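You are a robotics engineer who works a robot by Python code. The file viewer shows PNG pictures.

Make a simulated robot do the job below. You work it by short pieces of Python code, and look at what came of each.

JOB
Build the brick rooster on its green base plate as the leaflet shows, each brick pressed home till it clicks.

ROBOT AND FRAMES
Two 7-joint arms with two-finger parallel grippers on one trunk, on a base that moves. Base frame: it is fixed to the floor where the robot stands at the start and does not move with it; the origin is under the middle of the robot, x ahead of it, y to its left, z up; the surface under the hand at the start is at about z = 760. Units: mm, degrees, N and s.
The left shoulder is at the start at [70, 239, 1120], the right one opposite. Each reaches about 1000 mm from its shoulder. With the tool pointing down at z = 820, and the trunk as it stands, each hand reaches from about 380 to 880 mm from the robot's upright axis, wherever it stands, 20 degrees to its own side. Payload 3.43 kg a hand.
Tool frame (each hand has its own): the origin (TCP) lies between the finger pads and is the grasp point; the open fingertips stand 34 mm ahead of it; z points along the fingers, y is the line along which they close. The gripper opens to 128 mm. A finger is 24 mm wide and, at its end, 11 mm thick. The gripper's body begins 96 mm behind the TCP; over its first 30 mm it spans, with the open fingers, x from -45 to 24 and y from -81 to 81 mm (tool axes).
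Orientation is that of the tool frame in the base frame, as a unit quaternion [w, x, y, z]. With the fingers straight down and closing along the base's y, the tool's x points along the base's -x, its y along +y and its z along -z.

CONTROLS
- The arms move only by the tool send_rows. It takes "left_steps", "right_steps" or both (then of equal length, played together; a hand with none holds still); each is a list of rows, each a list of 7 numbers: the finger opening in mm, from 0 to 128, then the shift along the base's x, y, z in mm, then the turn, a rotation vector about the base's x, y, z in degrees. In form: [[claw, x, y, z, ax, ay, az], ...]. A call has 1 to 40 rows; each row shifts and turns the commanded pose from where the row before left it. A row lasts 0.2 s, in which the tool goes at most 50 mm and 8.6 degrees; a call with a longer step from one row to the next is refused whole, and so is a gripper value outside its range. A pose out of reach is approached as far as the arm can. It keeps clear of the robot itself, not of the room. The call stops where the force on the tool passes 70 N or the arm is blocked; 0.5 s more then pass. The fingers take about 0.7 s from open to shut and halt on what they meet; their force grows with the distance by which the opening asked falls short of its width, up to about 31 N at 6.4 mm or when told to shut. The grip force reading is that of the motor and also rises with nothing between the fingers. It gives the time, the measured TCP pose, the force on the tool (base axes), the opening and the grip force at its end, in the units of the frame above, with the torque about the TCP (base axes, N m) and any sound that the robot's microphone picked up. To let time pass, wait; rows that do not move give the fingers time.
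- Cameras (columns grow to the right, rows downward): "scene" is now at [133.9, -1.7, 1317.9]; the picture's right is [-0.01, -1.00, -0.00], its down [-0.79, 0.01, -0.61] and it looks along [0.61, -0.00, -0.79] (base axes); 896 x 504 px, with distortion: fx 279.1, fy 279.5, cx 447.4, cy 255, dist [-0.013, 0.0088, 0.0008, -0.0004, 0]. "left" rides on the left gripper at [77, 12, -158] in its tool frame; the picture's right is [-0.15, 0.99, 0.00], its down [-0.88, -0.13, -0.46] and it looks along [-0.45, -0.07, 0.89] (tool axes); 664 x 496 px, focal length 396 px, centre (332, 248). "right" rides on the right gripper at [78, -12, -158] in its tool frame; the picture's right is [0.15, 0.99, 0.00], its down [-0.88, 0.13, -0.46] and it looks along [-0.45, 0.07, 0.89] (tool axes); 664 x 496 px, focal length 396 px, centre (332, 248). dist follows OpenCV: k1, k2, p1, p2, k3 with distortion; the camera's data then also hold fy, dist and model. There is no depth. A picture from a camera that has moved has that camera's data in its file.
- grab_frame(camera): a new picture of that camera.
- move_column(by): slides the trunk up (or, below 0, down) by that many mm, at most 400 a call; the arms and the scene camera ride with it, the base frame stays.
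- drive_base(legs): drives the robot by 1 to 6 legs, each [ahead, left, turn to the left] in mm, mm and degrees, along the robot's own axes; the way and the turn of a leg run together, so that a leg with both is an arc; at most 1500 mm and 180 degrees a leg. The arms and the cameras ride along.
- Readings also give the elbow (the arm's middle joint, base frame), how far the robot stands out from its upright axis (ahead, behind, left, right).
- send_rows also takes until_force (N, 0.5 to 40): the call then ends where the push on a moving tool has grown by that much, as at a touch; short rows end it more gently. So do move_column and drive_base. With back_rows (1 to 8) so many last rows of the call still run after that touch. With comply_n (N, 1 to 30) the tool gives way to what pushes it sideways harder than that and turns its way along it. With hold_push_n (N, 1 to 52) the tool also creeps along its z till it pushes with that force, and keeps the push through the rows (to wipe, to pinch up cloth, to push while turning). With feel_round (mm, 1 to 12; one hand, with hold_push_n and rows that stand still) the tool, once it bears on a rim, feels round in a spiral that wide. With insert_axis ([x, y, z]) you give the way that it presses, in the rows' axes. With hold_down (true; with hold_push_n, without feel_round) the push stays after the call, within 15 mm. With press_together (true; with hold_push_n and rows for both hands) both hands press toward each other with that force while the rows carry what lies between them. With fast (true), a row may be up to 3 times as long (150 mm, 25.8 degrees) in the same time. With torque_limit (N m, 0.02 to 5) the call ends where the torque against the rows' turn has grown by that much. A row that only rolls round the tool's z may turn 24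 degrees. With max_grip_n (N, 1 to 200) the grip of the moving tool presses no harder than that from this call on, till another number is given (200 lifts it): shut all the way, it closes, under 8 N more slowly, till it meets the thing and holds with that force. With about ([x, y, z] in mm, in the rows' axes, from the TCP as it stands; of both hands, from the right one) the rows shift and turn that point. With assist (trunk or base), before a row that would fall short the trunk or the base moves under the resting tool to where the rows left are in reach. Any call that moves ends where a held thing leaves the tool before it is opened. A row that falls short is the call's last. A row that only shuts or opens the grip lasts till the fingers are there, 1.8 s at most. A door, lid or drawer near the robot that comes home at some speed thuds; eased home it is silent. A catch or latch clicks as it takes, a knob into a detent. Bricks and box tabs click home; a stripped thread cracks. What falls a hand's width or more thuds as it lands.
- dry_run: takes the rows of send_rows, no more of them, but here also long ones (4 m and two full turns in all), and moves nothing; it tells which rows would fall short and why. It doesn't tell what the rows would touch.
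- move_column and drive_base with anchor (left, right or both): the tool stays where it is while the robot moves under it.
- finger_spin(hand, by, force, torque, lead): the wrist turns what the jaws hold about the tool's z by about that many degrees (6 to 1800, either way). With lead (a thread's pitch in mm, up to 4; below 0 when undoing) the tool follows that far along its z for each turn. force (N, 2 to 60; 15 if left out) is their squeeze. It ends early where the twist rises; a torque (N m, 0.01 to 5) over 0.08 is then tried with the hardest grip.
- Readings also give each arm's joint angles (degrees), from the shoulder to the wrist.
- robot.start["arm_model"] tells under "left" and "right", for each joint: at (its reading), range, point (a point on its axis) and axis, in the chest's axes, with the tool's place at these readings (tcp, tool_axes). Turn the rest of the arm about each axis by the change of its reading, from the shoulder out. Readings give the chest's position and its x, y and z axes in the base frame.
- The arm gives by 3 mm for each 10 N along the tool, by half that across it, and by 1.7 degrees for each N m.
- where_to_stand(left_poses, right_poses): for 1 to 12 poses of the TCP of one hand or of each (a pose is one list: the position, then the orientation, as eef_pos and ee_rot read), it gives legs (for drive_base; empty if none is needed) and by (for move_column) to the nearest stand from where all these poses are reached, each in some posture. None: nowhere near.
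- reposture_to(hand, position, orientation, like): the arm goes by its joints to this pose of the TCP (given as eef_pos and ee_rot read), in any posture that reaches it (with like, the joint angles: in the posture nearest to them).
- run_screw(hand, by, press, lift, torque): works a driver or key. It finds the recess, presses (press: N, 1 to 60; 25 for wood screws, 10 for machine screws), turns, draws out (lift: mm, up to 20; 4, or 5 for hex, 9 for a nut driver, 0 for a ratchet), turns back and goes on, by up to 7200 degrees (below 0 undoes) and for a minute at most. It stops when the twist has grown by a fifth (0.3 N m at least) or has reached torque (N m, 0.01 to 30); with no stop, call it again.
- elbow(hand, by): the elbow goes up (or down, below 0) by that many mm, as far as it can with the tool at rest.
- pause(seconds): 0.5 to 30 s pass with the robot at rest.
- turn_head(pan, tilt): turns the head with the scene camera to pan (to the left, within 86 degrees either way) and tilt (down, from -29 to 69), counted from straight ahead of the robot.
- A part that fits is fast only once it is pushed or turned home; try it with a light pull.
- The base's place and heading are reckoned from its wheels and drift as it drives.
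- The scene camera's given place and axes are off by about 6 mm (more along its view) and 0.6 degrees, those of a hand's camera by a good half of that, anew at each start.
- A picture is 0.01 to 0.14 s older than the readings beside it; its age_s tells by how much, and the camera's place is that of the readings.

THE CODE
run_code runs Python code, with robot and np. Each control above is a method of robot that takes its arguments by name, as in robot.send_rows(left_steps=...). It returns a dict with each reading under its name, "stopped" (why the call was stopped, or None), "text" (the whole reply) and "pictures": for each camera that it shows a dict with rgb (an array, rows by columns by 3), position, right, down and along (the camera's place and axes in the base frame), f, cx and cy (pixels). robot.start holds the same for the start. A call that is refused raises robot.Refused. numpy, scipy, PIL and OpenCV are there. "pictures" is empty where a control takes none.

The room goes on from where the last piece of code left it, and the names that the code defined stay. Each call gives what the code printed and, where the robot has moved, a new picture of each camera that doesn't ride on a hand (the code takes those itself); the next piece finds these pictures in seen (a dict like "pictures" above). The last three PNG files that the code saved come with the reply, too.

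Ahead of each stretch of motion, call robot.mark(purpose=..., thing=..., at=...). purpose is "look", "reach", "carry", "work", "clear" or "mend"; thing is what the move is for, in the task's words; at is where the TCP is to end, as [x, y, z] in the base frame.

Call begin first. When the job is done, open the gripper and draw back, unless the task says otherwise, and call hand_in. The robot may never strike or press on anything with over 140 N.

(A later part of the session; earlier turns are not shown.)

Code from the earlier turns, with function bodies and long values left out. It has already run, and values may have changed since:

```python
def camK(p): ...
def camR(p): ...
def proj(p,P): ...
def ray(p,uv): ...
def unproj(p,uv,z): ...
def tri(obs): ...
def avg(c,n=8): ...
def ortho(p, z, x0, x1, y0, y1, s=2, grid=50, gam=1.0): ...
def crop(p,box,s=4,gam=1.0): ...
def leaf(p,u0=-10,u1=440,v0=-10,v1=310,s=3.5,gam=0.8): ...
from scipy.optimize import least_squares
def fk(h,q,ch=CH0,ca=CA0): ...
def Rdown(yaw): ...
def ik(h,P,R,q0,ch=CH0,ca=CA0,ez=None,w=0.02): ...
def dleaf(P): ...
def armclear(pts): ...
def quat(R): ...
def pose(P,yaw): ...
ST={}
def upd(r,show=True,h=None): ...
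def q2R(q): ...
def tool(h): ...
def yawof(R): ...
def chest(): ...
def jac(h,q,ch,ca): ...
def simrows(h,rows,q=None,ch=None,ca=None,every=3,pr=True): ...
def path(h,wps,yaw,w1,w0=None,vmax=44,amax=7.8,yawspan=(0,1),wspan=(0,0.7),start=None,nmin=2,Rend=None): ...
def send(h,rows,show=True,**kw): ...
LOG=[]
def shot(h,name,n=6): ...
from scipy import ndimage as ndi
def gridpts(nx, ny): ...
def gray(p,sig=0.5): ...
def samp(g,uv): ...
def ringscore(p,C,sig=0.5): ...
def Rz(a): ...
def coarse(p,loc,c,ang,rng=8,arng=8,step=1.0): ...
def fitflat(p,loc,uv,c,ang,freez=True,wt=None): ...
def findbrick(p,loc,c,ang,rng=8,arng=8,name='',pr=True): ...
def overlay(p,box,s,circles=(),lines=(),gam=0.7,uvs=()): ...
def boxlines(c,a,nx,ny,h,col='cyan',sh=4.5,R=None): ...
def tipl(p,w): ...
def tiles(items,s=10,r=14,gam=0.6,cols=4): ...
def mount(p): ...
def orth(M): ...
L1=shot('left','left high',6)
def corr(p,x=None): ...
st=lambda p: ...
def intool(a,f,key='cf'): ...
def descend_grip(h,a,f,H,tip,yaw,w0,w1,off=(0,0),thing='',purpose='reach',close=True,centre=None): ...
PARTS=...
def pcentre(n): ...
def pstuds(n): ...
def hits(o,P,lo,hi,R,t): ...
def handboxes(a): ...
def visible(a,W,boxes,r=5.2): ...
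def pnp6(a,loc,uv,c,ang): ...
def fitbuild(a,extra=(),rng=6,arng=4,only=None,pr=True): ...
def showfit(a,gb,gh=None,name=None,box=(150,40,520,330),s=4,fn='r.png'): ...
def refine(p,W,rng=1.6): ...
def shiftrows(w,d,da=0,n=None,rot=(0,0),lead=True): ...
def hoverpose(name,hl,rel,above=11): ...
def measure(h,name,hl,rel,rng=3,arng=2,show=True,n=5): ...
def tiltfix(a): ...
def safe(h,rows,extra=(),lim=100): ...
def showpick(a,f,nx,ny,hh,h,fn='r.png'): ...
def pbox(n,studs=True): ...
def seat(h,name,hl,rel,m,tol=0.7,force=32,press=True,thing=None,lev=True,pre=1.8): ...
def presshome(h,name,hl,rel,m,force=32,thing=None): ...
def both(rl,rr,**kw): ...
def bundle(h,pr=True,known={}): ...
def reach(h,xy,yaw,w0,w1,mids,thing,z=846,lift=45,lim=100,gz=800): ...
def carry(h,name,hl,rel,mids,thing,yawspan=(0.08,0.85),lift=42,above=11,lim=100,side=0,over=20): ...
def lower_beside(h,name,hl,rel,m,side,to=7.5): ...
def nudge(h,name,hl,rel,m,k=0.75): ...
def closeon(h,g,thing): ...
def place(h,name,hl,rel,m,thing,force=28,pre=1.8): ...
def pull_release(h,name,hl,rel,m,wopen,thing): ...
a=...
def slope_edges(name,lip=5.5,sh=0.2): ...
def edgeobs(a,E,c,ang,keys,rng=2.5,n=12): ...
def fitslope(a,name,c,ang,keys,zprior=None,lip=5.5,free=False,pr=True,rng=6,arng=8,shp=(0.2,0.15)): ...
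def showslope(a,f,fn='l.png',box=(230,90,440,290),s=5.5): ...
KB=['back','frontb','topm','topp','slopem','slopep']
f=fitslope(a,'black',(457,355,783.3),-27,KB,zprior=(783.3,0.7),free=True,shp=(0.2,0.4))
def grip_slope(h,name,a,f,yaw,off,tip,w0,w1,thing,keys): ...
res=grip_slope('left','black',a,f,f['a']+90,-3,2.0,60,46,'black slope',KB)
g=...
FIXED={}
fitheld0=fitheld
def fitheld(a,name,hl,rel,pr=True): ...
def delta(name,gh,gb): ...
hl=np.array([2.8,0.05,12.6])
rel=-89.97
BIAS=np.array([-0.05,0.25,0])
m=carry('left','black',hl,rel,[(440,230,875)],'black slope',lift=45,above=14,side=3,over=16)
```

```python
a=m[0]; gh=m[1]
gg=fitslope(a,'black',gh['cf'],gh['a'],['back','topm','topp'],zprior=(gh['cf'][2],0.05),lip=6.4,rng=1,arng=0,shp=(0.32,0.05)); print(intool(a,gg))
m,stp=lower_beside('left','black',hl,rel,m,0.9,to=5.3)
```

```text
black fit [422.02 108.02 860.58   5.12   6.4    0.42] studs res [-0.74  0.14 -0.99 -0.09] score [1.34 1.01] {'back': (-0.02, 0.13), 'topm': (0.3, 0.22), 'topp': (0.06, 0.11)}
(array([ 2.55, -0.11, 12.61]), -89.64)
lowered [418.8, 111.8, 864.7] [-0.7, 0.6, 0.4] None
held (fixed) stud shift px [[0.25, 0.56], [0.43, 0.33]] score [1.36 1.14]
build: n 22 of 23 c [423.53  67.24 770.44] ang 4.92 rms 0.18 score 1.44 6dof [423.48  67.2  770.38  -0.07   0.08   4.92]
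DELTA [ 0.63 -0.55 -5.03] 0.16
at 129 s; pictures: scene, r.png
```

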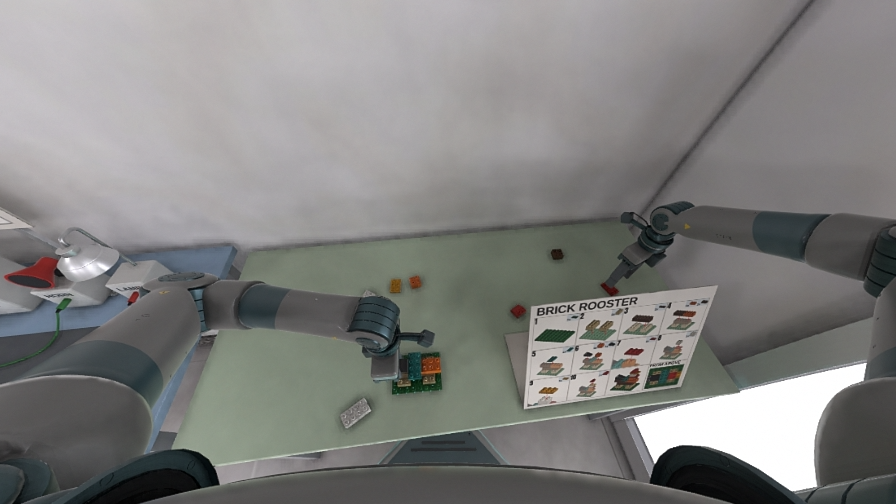

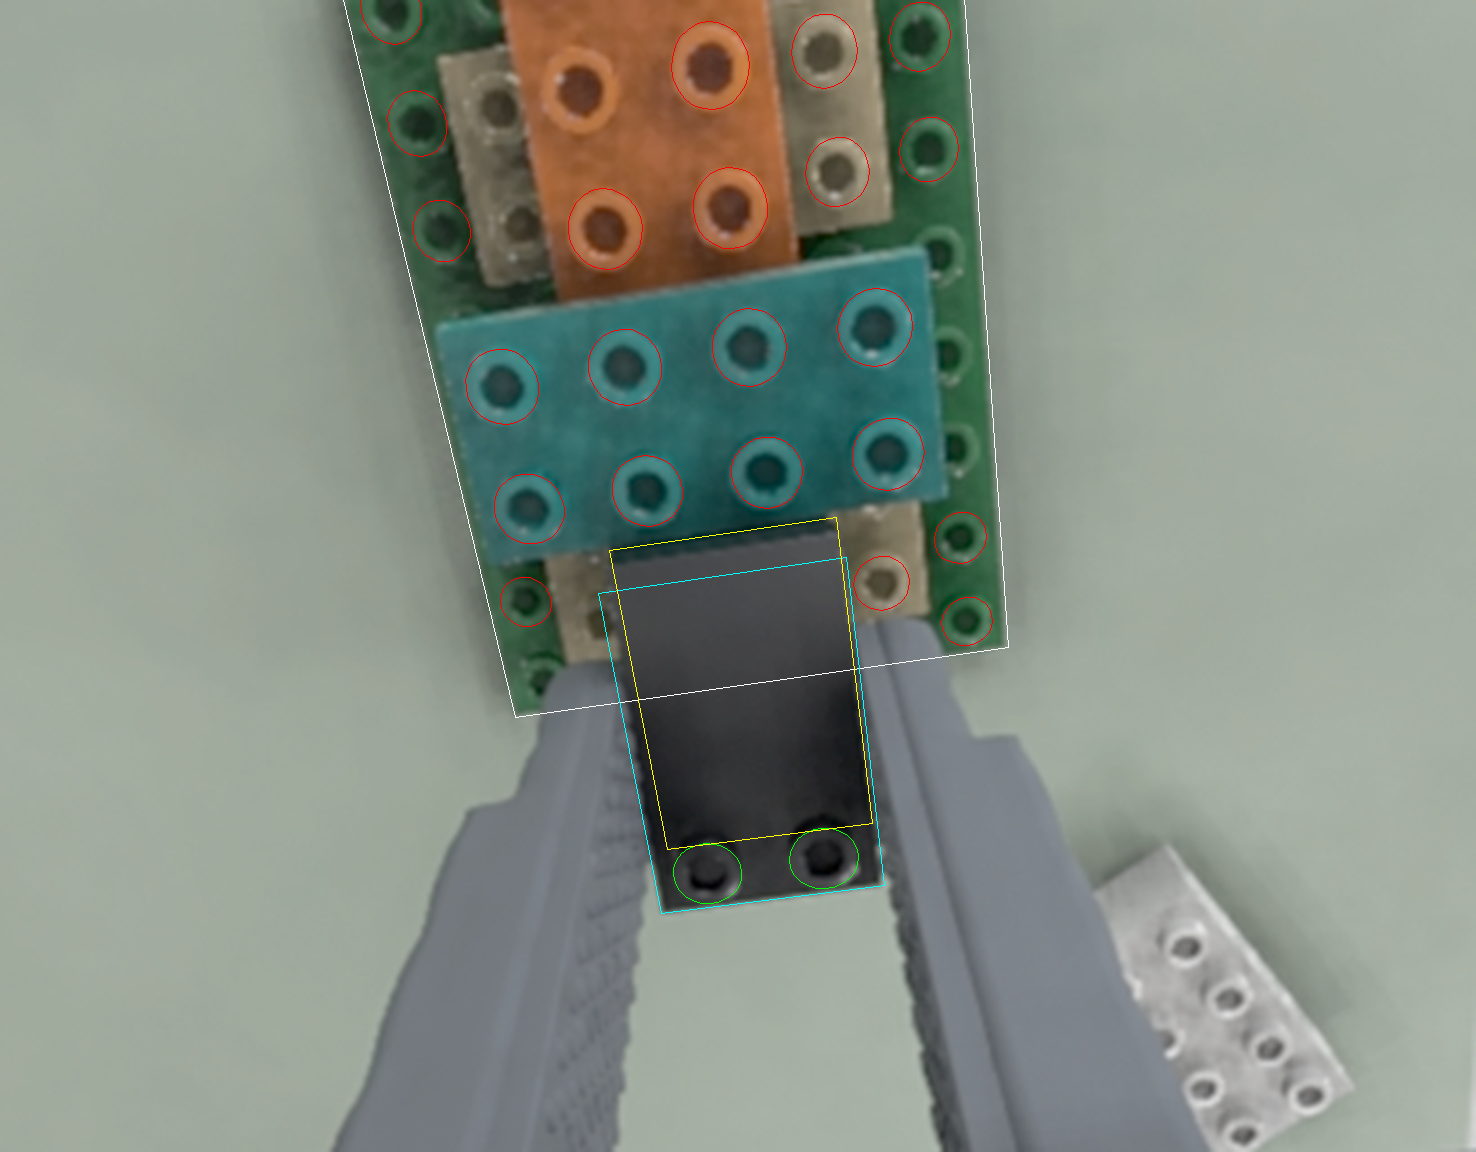

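```python
ST['clicked']=False
m=nudge('left','black',hl,rel,m,k=0.8)
if np.linalg.norm(m[3][:2])<0.45: m=presshome('left','black',hl,rel,m,32,'black slope')
```

```text
nudged [421.4, 112.0, 862.2] [0.4, 0.9, 1.9] None
held (fixed) stud shift px [[0.28, 0.58], [0.39, 0.26]] score [1.36 1.14]
build: n 23 of 23 c [424.83  68.32 770.06] ang 4.79 rms 0.16 score 1.44 6dof [424.76  68.31 770.02  -0.02   0.1    4.8 ]
DELTA [-0.11 -0.2  -2.64] -0.14
PRESSED [420.6, 111.3, 858.6] [-1.5, 3.7, 32.4] [0.09, 0.04, 0.0] HEARD click None
held (fixed) stud shift px [[0.08, 1.18], [0.16, 0.4]] score [1.31 1.13]
build: n 22 of 22 c [424.38  68.37 770.53] ang 4.93 rms 0.20 score 1.43 6dof [424.31  68.29 770.35  -0.15   0.1    4.95]
DELTA [-0.17 -0.25  1.52] -0.12
at 132 s; pictures: scene, r.png
```

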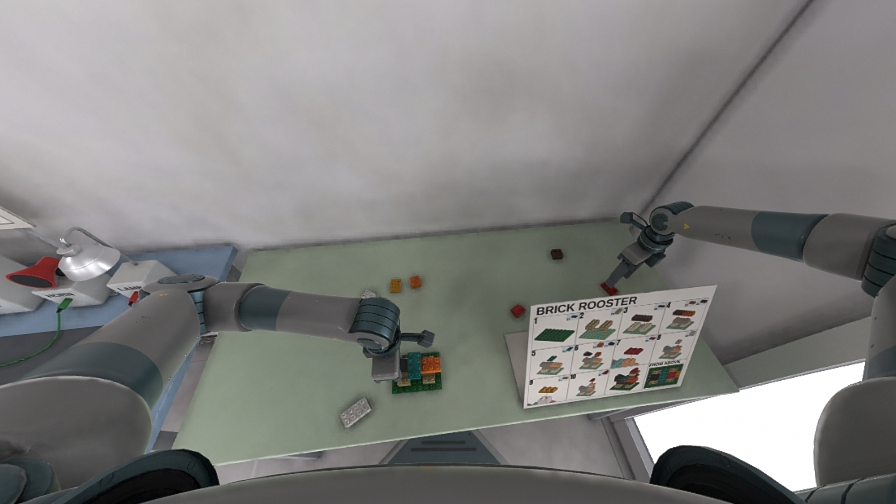

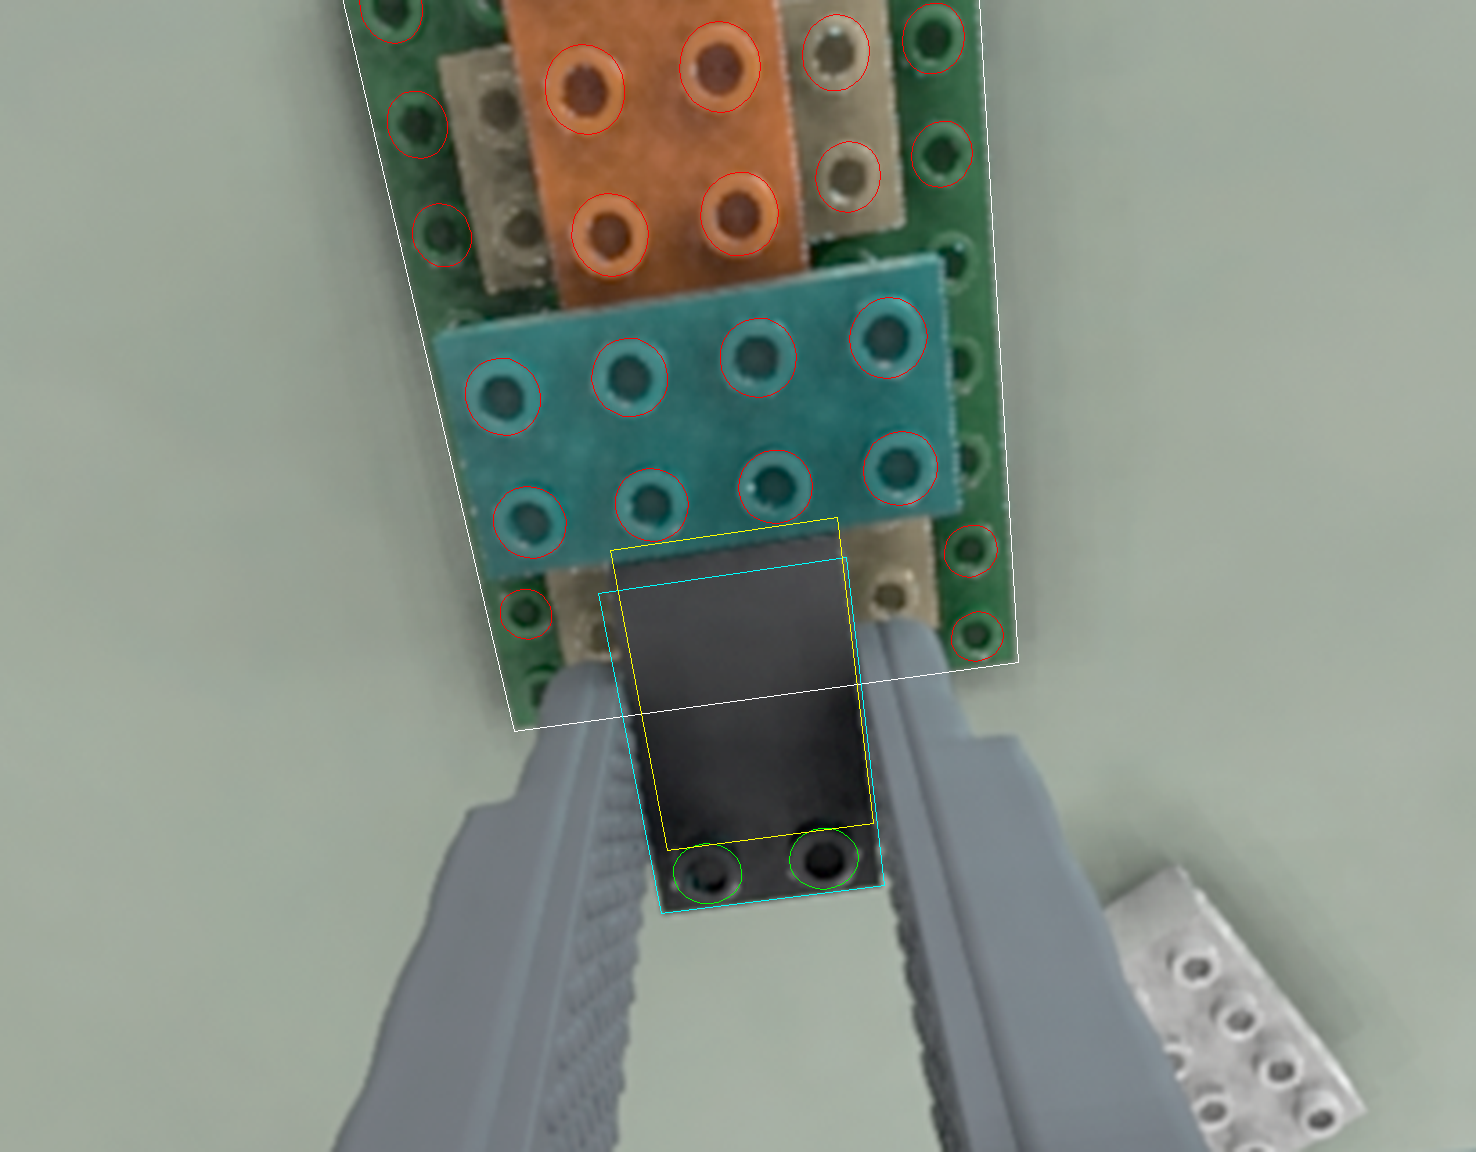

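```python
a1=corr(L1)
fo=findbrick(a1,gridpts(2,2),(698.5,92,783.3),14,name='or2'); fy=findbrick(a1,gridpts(3,2),(686,154,770.5),0,name='yellow'); fw=findbrick(a1,gridpts(2,2),(650,234,783.3),-20,arng=14,name='white')
if ST['clicked'] and pull_release('left','black',hl,rel,m,46,'black slope'):
    a=reach('left',fo['c'][:2],fo['a']+90,46,60,[(540,103,895),(680,93,862)],'orange 2x2 brick',lift=36,z=838,gz=797)
    if a:
        f=findbrick(a,gridpts(2,2),fo['c'],fo['a'],name='or2'); print(intool(a,f)); showpick(a,f,2,2,19.2,'left','l.png')
```

```text
or2 score 0.32 min 0.28 free z [700.43  88.65 778.87] ang 18.61 rms 0.07 | fixed z [699.68  88.81 783.3 ] ang 18.61 rms 0.07
yellow score 0.40 min 0.36 free z [689.85 151.7  773.89] ang 1.96 rms 0.08 | fixed z [690.37 151.88 770.5 ] ang 1.94 rms 0.08
white score 0.46 min 0.43 free z [645.37 230.27 787.68] ang -27.81 rms 0.05 | fixed z [645.77 231.02 783.3 ] ang -27.80 rms 0.06
pull force [-0.8, 0.8, -1.4] None None
held (fixed) stud shift px [[0.04, 1.23], [0.22, 0.34]] score [1.32 1.08]
build: n 21 of 22 c [424.62  68.37 772.3 ] ang 5.05 rms 0.26 score 1.42 6dof [424.39  68.37 772.43   0.03   0.26   5.07]
DELTA [-0.15 -0.17  1.03] -0.11
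rise 2.27 gap change 0.49
released [-0.4, 0.3, -0.4] 46.2 None None
build: n 24 of 24 c [423.93  67.83 769.95] ang 5.09 rms 0.19 score 1.45 6dof [423.84  67.8  769.93  -0.04   0.12   5.1 ]
clear 303 n 11 q end [  57.   21.  -85.   80. -119.   78.  -11.] every row is in reach
{'t': 137.8, 'stopped': None, 'left_eef_pos': [700.6, 88.9, 837.2], 'left_ee_rot': [-0.003, 0.813, -0.583, 0.003], 'left_force': [0.0, -0.5, 0.5], 'left_ft_torque': [0.0, -0.04, 0.05], 'left_width': 59.7, 'left_gripper_force': 0.1, 'left_joint angles': [59.5, 22.0, -83.2, 84.2, -118.3, 82.0, -8.8], 'left_elbow': [519.6, 367.8, 1136.3]} {"left joints allow a turn about the tool's z of": [170.0, -210.0], 'stops so far': '1, the hardest at 95 N'}
or2 score 1.27 min 1.33 free z [700.46  88.86 782.23] ang 18.19 rms 0.03 | fixed z [700.53  88.46 783.3 ] ang 18.19 rms 0.08
(array([-1.02,  0.32, 55.33]), 89.52)
at 138 s; pictures: scene, l.png
```

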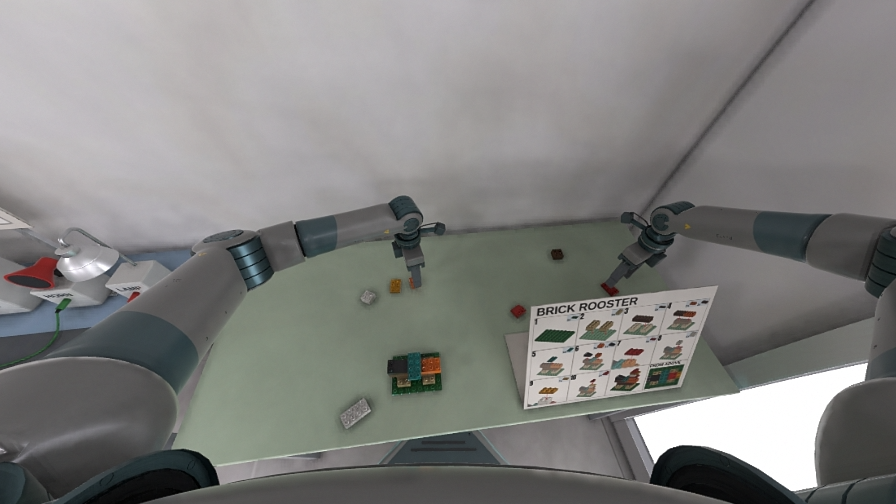

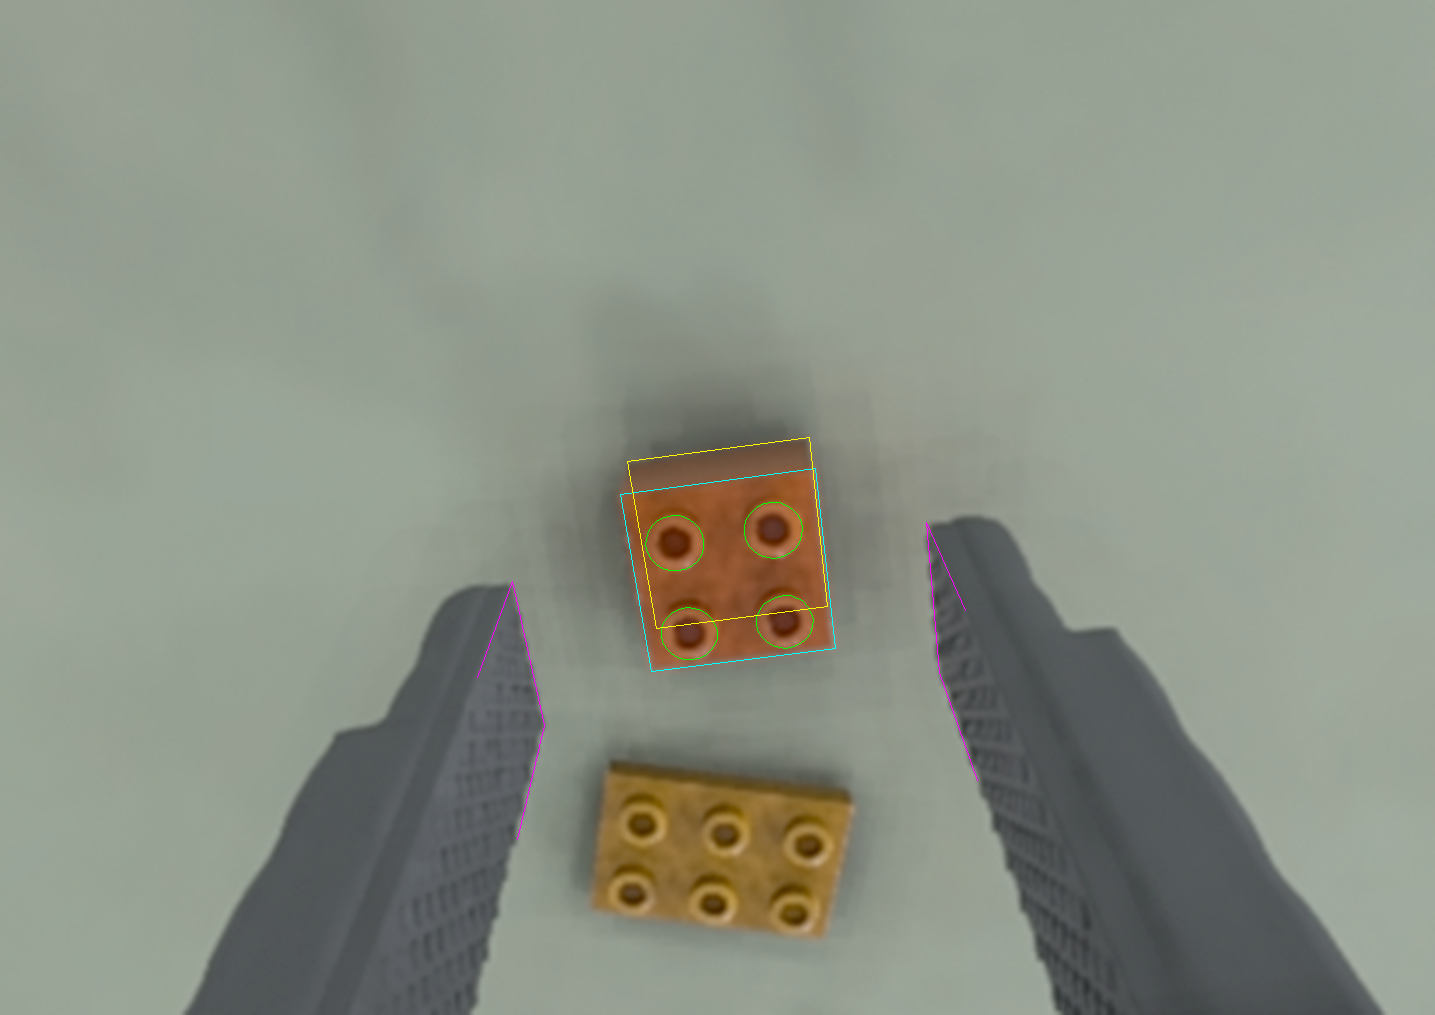

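```python
FIXZ={}
fitheld1=fitheld
def fitheld(a,name,hl,rel,pr=True):
    if name not in FIXZ: return fitheld1(a,name,hl,rel,pr)
    g=fitheld0(a,name,hl,rel,pr=False); free=a['Rt'].T@(g['cf']-a['tcp']); loc=g['loc']
    def F(x):
        Rh=a['Rt']@Rdown(0).T@Rz(x[2]); return np.r_[(proj(a,loc@Rh.T+a['tcp']+a['Rt']@[x[0],x[1],FIXZ[name]])-g['uv']).ravel(),(x[2]-rel)*0.5]
    s=least_squares(F,[hl[0],hl[1],rel],loss='soft_l1',f_scale=.3); x=s.x
    c=a['tcp']+a['Rt']@[x[0],x[1],FIXZ[name]]; ang=yawof(a['Rt'])+x[2]; lo,hi=pbox(name)
    g.update(cf=c,a=ang,Rh=a['Rt']@Rdown(0).T@Rz(x[2]),box=(lo-pcentre(name),hi-pcentre(name),Rz(ang),c))
    if pr: print('held',x.round(2),'z',round(FIXZ[name],2),'free',free.round(2),'rms %.2f score %.2f'%(np.sqrt(np.mean(s.fun**2)),np.median(g['sc'])))
    return g
def zest(h,loc,g,ztop):
    zs=[];zt=[]
    for p in LOG[-2:]:
        q=corr(p); k=findbrick(q,loc,g['cf'],g['a'],rng=2,arng=0,pr=False); zs.append(intool(q,k)[0][2]); zt.append(q['tcp'][2]-ztop)
    print('z by studs',np.round(zs,2),'by table',np.round(zt,2)); return 0.45*np.mean(zs)+0.55*np.mean(zt)
res=descend_grip('left',a,f,23.7,7.5,f['a']+90,60,46,thing='orange 2x2 brick')
if res:
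    b,g=res; hl,e=intool(b,g); rel=-90+(e+45)%90-45; FIXZ['or2']=hl[2]=zest('left',g['loc'],g,783.1); print(hl,rel)
    m=carry('left','or2',hl,rel,[(560,58,880)],'orange 2x2 brick',lift=45,above=14,side=-3,over=16)
```

```text
{'t': 139.8, 'stopped': None, 'left_eef_pos': [700.4, 89.5, 801.1], 'left_ee_rot': [0.003, 0.808, -0.589, -0.001], 'left_force': [-0.6, 0.1, 0.6], 'left_ft_torque': [0.02, -0.02, -0.02], 'left_width': 46.0, 'left_gripper_force': 0.1, 'left_joint angles': [57.2, 20.8, -84.1, 79.4, -119.0, 78.5, -12.1], 'left_elbow': [509.8, 362.2, 1125.4]} {"left joints allow a turn about the tool's z of": [160.0, -210.0], 'stops so far': '1, the hardest at 95 N'}
before closing score 1.28 min 1.31 free z [701.01  88.05 783.56] ang 18.10 rms 0.05 | fixed z [700.89  88.63 782.23] ang 18.09 rms 0.13
(array([ 0.85, -0.48, 17.6 ]), -89.74)
{'t': 140.3, 'stopped': None, 'left_eef_pos': [700.3, 89.7, 800.9], 'left_ee_rot': [0.003, 0.808, -0.589, -0.002], 'left_force': [-0.2, 0.2, 0.7], 'left_ft_torque': [-0.01, -0.03, 0.02], 'left_width': 30.5, 'left_gripper_force': 30.8, 'left_joint angles': [57.2, 20.8, -84.2, 79.4, -119.0, 78.5, -12.1], 'left_elbow': [509.8, 362.2, 1125.4]} {'left_mean force': [0.02, -0.16, -0.16], 'right_mean force': [0.07, -0.09, -0.11], "left joints allow a turn about the tool's z of": [160.0, -210.0], 'stops so far': '1, the hardest at 95 N'}
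gripped score 1.32 min 1.20 free z [700.17  88.4  782.77] ang 18.03 rms 0.07 | fixed z [700.24  88.06 783.56] ang 18.04 rms 0.10
(array([ 0.5 ,  0.16, 18.2 ]), -89.79)
z by studs [17.6 18.2] by table [18.06 17.87]
[ 0.5         0.16       17.93755787] -89.79
clear 233 n 12 q end [  50.   22.  -94.  126. -132.   96.   18.] every row is in reach
{'t': 143.2, 'stopped': None, 'left_eef_pos': [426.7, 33.3, 879.1], 'left_ee_rot': [0.003, 0.739, -0.673, 0.0], 'left_force': [-1.1, 0.2, 0.6], 'left_ft_torque': [0.06, -0.03, 0.02], 'left_width': 30.5, 'left_gripper_force': 31.2, 'left_joint angles': [52.3, 21.8, -93.2, 128.1, -128.4, 97.7, 20.0], 'left_elbow': [485.0, 367.0, 1088.1]} {"left joints allow a turn about the tool's z of": [230.0, -170.0], 'stops so far': '1, the hardest at 95 N'}
held [  0.74   0.24 -89.7 ] z 17.94 free [ 0.57  0.22 18.33] rms 0.17 score 1.28
build: n 11 of 11 c [423.79  67.86 770.98] ang 4.97 rms 0.20 score 1.35 6dof [423.78  67.92 771.32   0.26  -0.02   4.99]
DELTA [ -0.4    3.56 -13.22] -0.69
at 143 s; pictures: scene, r.png
```

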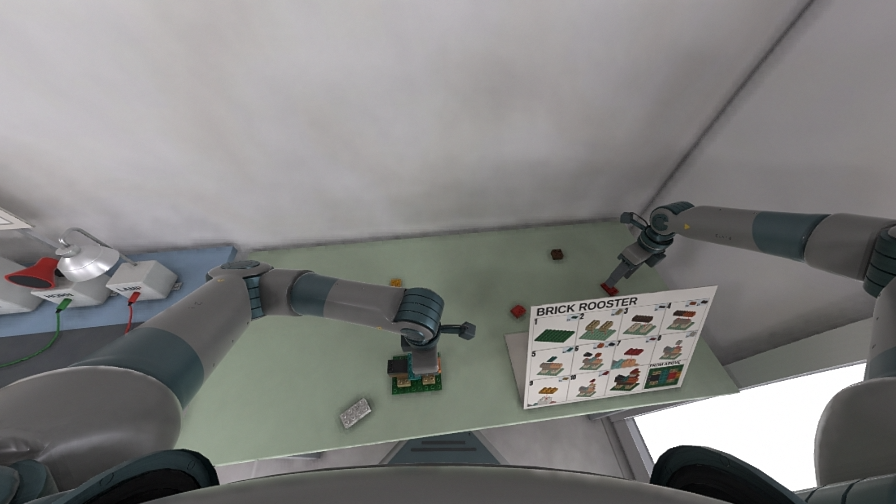

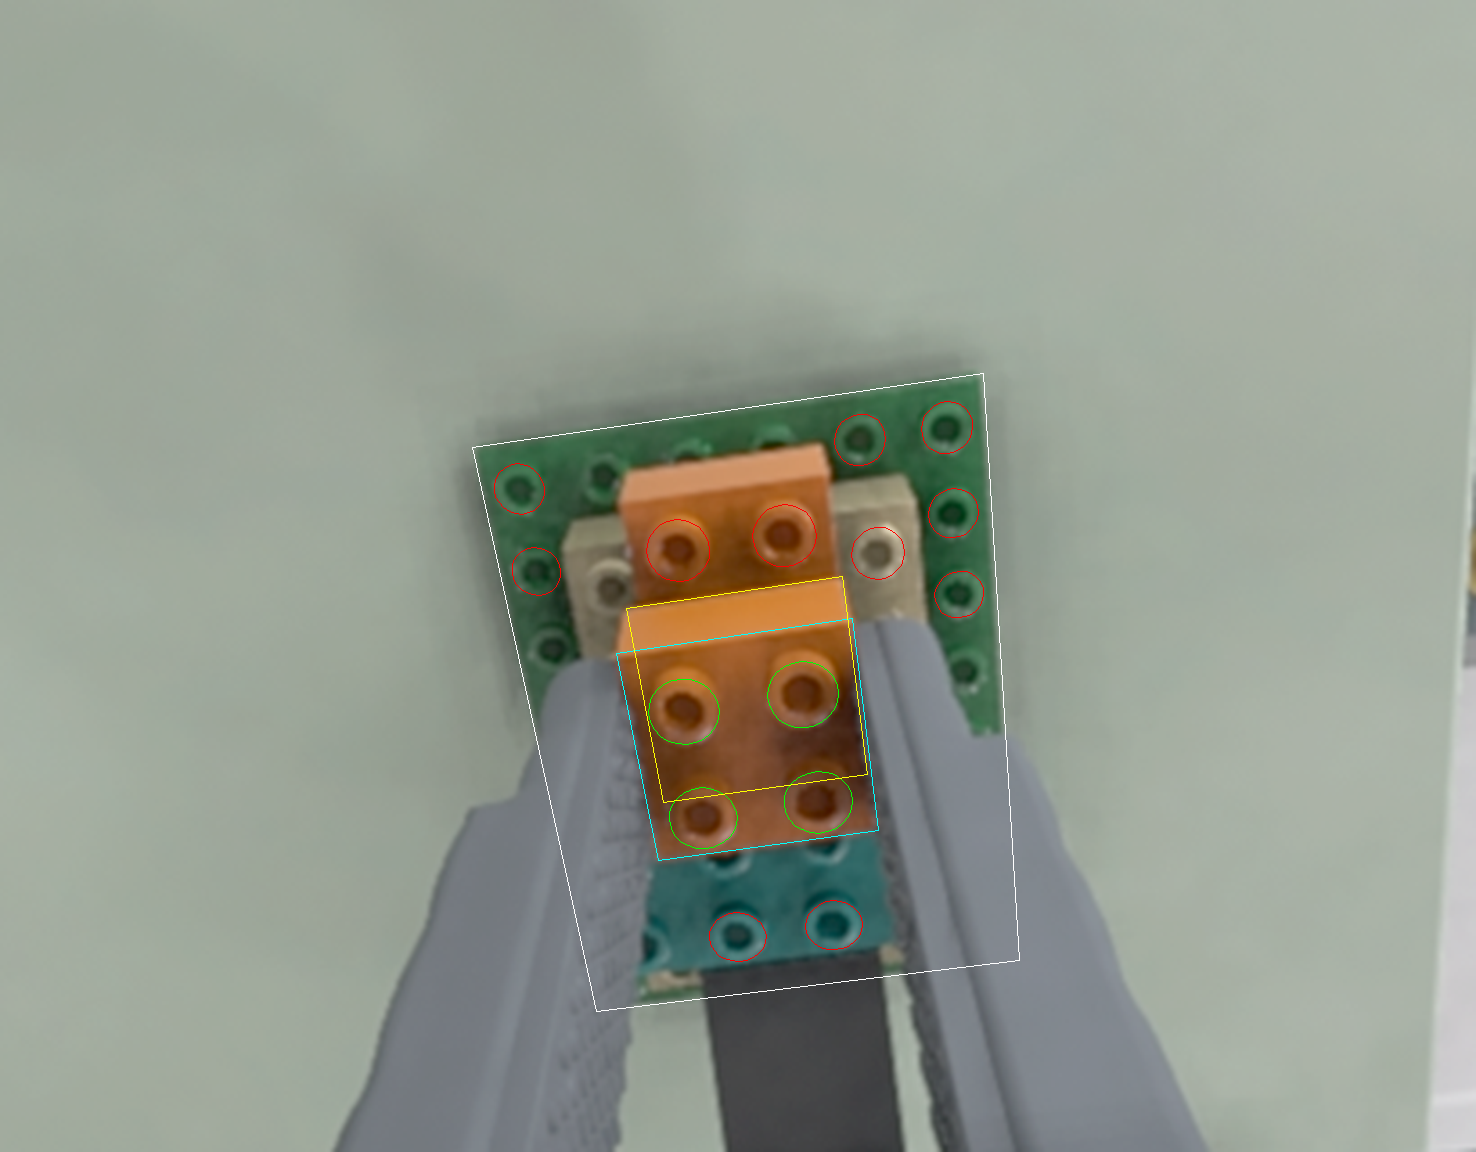

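```python
ST['clicked']=False
BIAS=np.array([-0.05,0.1,0])
m,stp=lower_beside('left','or2',hl,rel,m,-1.4,to=5.5)
if not stp:
    m=nudge('left','or2',hl,rel,m,k=0.9)
    if np.linalg.norm(m[3][:2])<0.45: m=presshome('left','or2',hl,rel,m,32,'orange 2x2 brick')
```

```text
lowered [426.2, 36.1, 871.0] [-0.2, -0.2, 0.4] None
held [  0.74   0.25 -89.75] z 17.94 free [ 0.66  0.24 18.13] rms 0.14 score 1.26
build: n 9 of 11 c [423.33  68.3  770.3 ] ang 4.89 rms 0.12 score 1.42 6dof [423.23  68.35 770.39   0.13   0.12   4.98]
DELTA [-0.5   1.88 -6.13] 0.13
nudged [425.0, 37.7, 869.1] [-0.5, -1.0, 3.7] None
held [  0.73   0.24 -89.72] z 17.94 free [ 0.65  0.23 18.13] rms 0.16 score 1.24
build: n 10 of 11 c [423.68  68.1  770.51] ang 4.97 rms 0.18 score 1.40 6dof [423.58  68.13 770.54   0.06   0.15   5.04]
DELTA [ 0.85  0.01 -3.2 ] 0.15
at 145 s; pictures: scene, r.png
```

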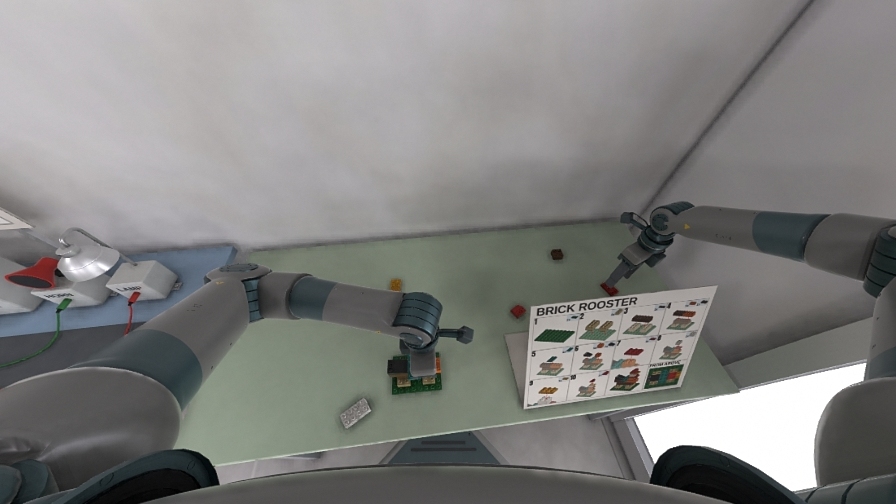

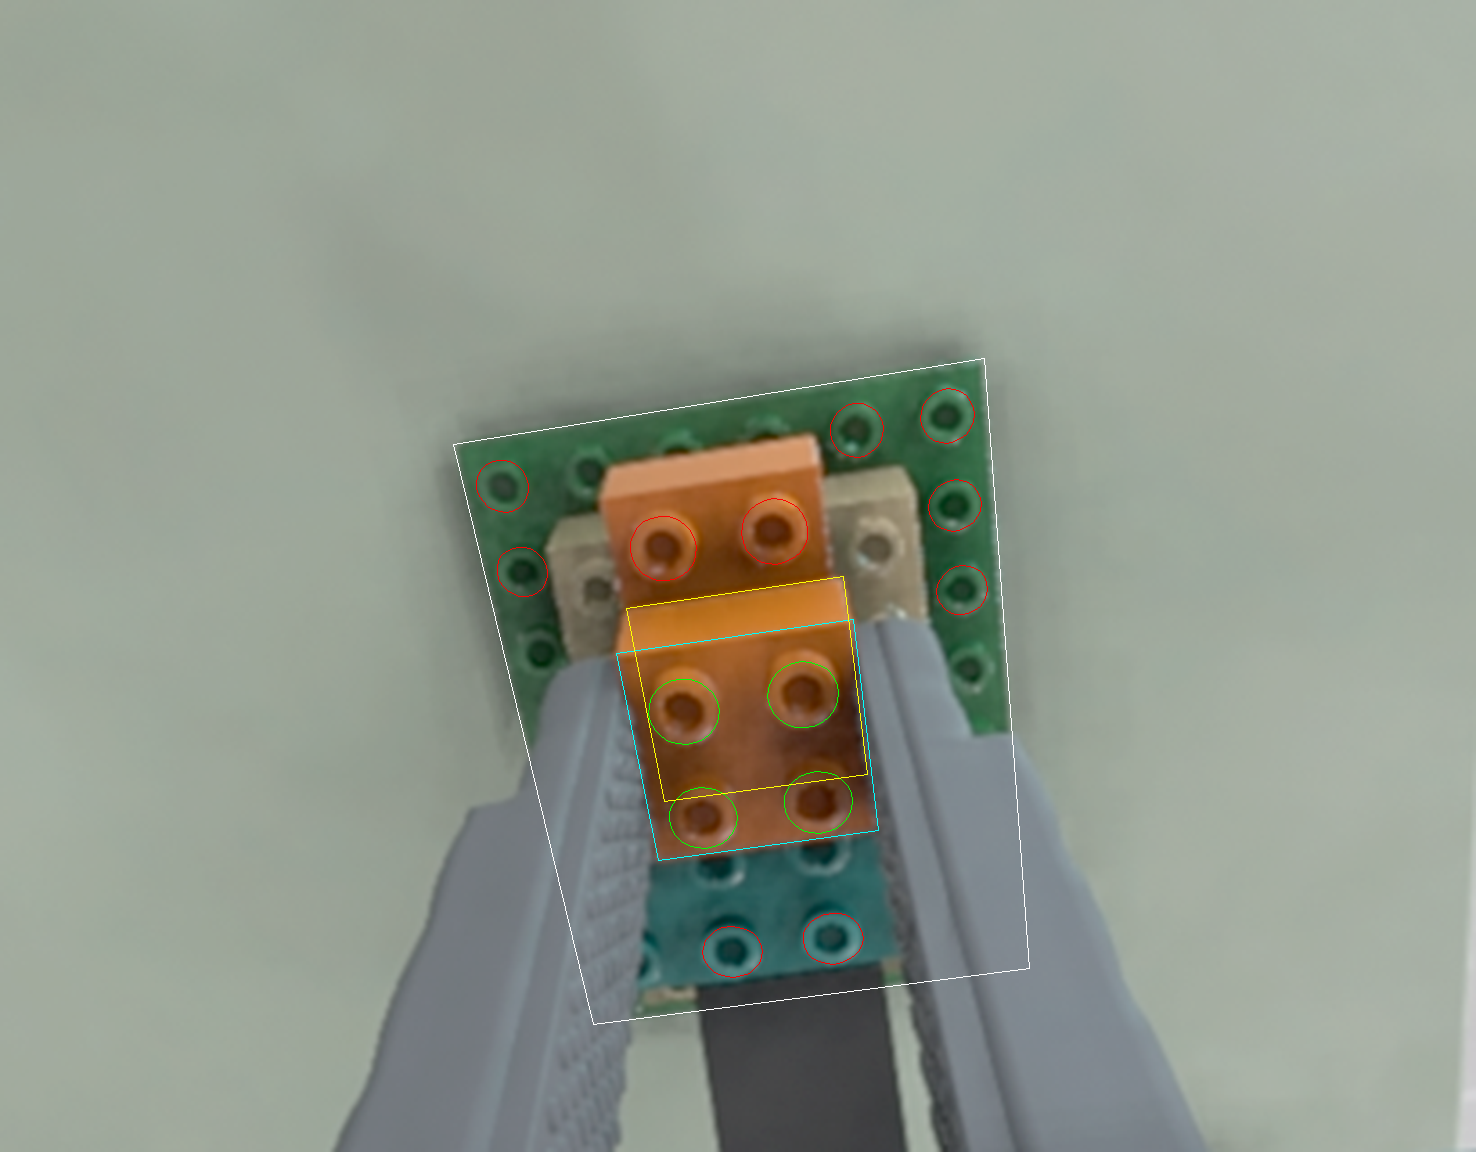

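```python
def nudge(h,name,hl,rel,m,k=0.8):
    a,gh,gb,d,da=m; F=max(0,ST[h+'_force'][2]); up=0.35*F if F>1.5 else 0
    if up: send(h,[[0,k*d[0],k*d[1],up,0,0,0]],show=False); rows=[[0,0,0,-1.2,0,0,0]]*3
    else: rows=[[0,k*d[0],k*d[1],0,0,0,0]]+[[0,0,0,-1.2,0,0,0]]*3
    r=send(h,rows,until_force=4,show=False); print('nudged',r[h+'_eef_pos'],r[h+'_force'],r.get('heard'))
    return measure(h,name,hl,rel,rng=2,arng=0)
m=nudge('left','or2',hl,rel,m,k=0.75)
if np.linalg.norm(m[3][:2])<0.45: m=presshome('left','or2',hl,rel,m,32,'orange 2x2 brick')
```

```text
nudged [427.9, 37.7, 868.0] [-0.5, 0.0, -0.2] None
held [  0.75   0.24 -89.74] z 17.94 free [ 0.62  0.22 18.25] rms 0.15 score 1.25
build: n 11 of 11 c [424.88  67.59 771.16] ang 4.87 rms 0.12 score 1.40 6dof [424.8   67.6  771.09  -0.02   0.11   4.9 ]
DELTA [ 0.   -0.34 -2.23] 0.09
PRESSED [427.5, 37.3, 864.3] [-2.6, 4.0, 32.0] [0.11, 0.12, 0.09] HEARD click None
held [  0.64   0.15 -89.82] z 17.94 free [ 0.42  0.12 18.45] rms 0.15 score 1.29
build: n 11 of 11 c [424.61  67.68 770.58] ang 4.90 rms 0.17 score 1.39 6dof [424.49  67.74 770.56   0.07   0.15   4.96]
DELTA [-0.23 -0.3   1.09] 0.16
at 149 s; pictures: scene, r.png
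```

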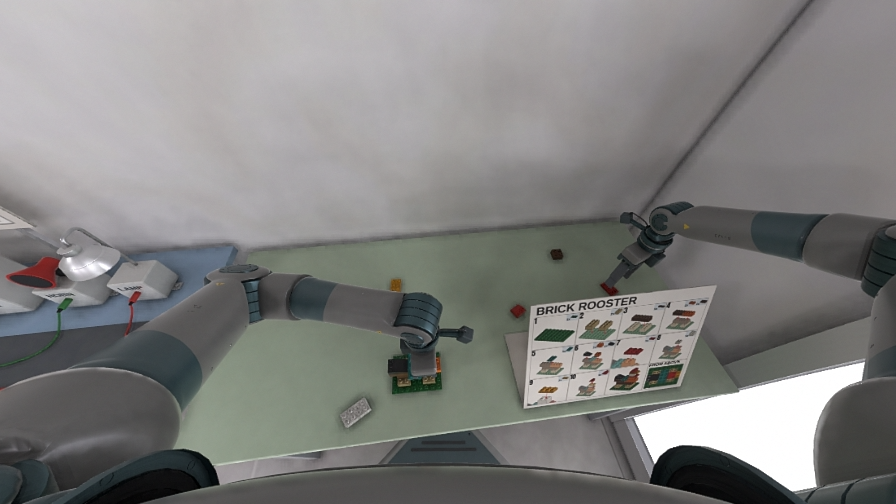

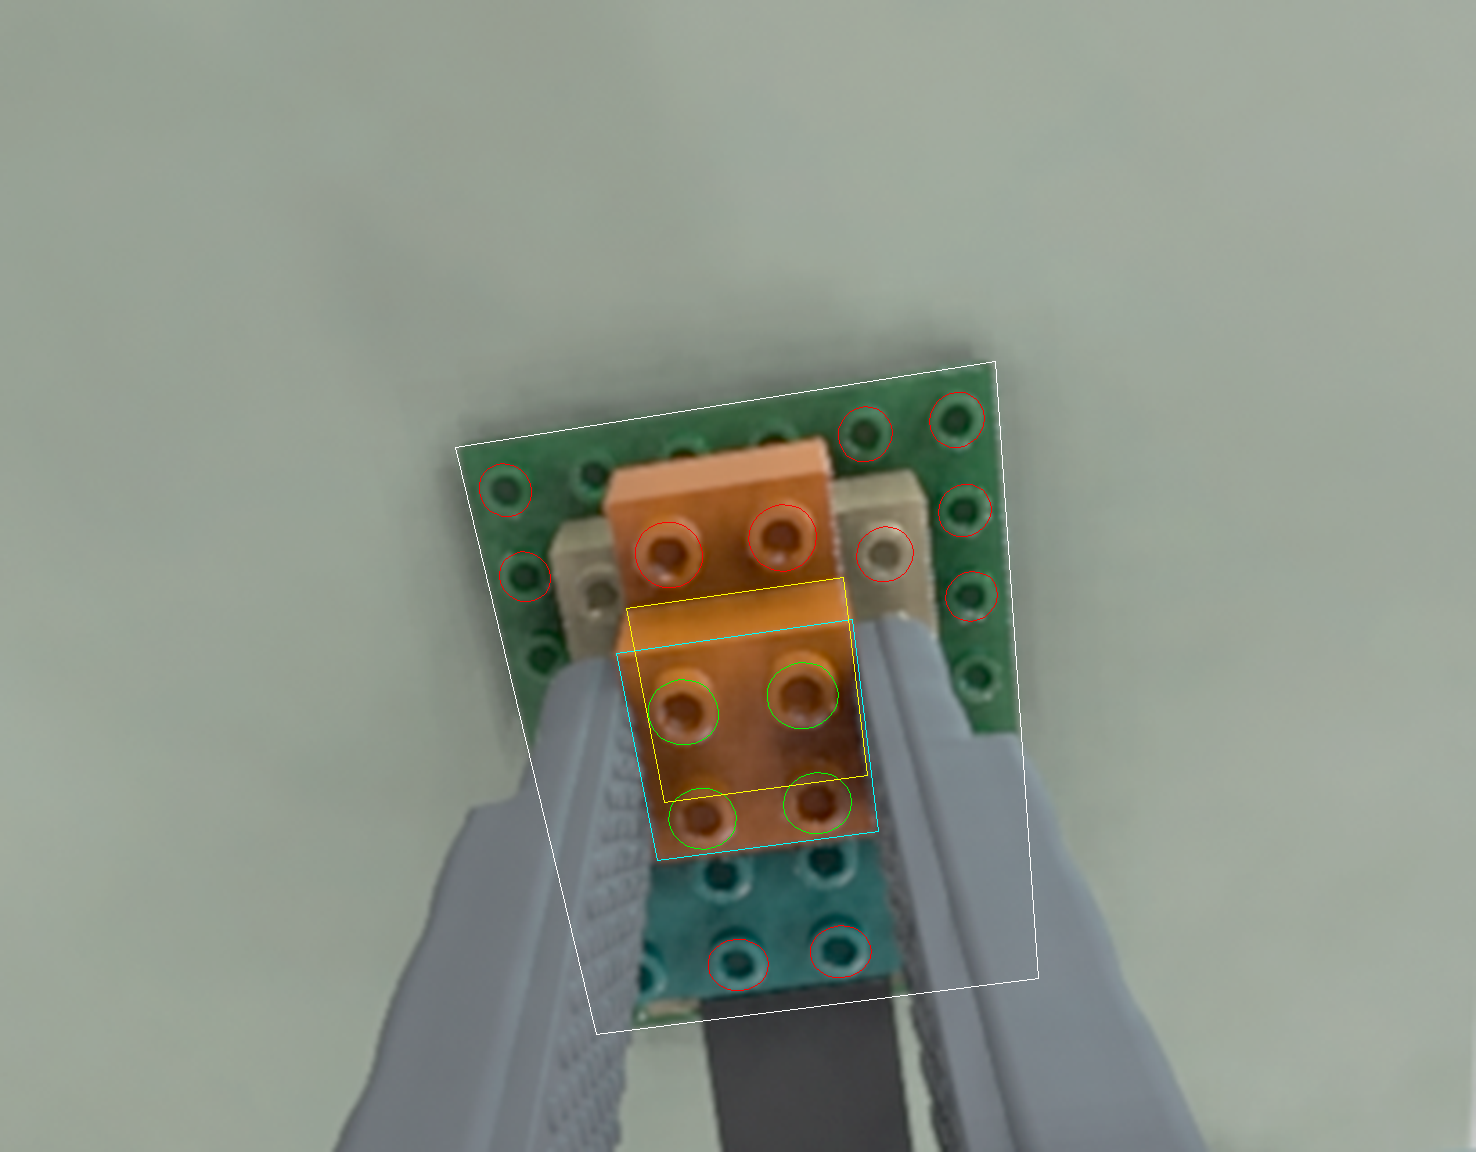

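```python
if ST['clicked'] and pull_release('left','or2',hl,rel,m,46,'orange 2x2 brick'):
    aw=reach('left',fw['c'][:2],fw['a']+90,46,60,[(530,120,900),(630,218,865)],'white 2x2 brick',lift=36,z=838,gz=797)
    if aw:
        fw2=findbrick(aw,gridpts(2,2),fw['c'],fw['a'],name='white'); print(intool(aw,fw2)); showpick(aw,fw2,2,2,19.2,'left','l.png')
a=corr(shot('right','redp hover 2')); f=findbrick(a,gridpts(3,2),(679,-539.7,770.3),27.5,name='redp'); print(intool(a,f)); showpick(a,f,3,2,6.4,'right')
```

```text
pull force [0.1, -0.5, -1.8] None None
held [  0.66   0.17 -89.91] z 17.94 free [ 0.62  0.16 18.02] rms 0.15 score 1.28
build: n 11 of 11 c [423.96  67.16 772.24] ang 4.82 rms 0.20 score 1.42 6dof [423.83  67.2  772.15   0.01   0.2    4.89]
DELTA [-0.25 -0.3   1.09] 0.21
rise 1.66 gap change 0.01
released [0.4, 0.6, 0.5] 45.9 None None
build: n 14 of 15 c [423.82  67.19 770.61] ang 4.84 rms 0.21 score 1.39 6dof [423.58  67.27 770.67   0.09   0.22   4.95]
clear 243 n 12 q end [  60.   40.  -94.   95. -116.   69.  -58.] every row is in reach
{'t': 154.7, 'stopped': None, 'left_eef_pos': [647.2, 231.6, 838.0], 'left_ee_rot': [0.0, -0.518, 0.855, -0.003], 'left_force': [0.0, -0.3, -0.7], 'left_ft_torque': [-0.01, -0.03, 0.0], 'left_width': 60.0, 'left_gripper_force': 0.1, 'left_joint angles': [62.2, 41.7, -91.8, 99.2, -114.5, 73.3, -56.2], 'left_elbow': [465.1, 497.9, 1182.3]} {"left joints allow a turn about the tool's z of": [120.0, -270.0], 'stops so far': '1, the hardest at 95 N'}
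white score 0.94 min 1.16 free z [646.27 231.41 783.55] ang -27.18 rms 0.04 | fixed z [646.32 231.49 783.3 ] ang -27.18 rms 0.04
(array([ 0.14,  0.81, 54.44]), -89.57)
redp score 1.13 min 1.13 free z [ 679.45 -540.16  770.76] ang 27.50 rms 0.09 | fixed z [ 679.33 -540.25  770.3 ] ang 27.51 rms 0.09
(array([-0.75,  1.08, 76.35]), -0.41)
at 155 s; pictures: scene, l.png, r.png
```

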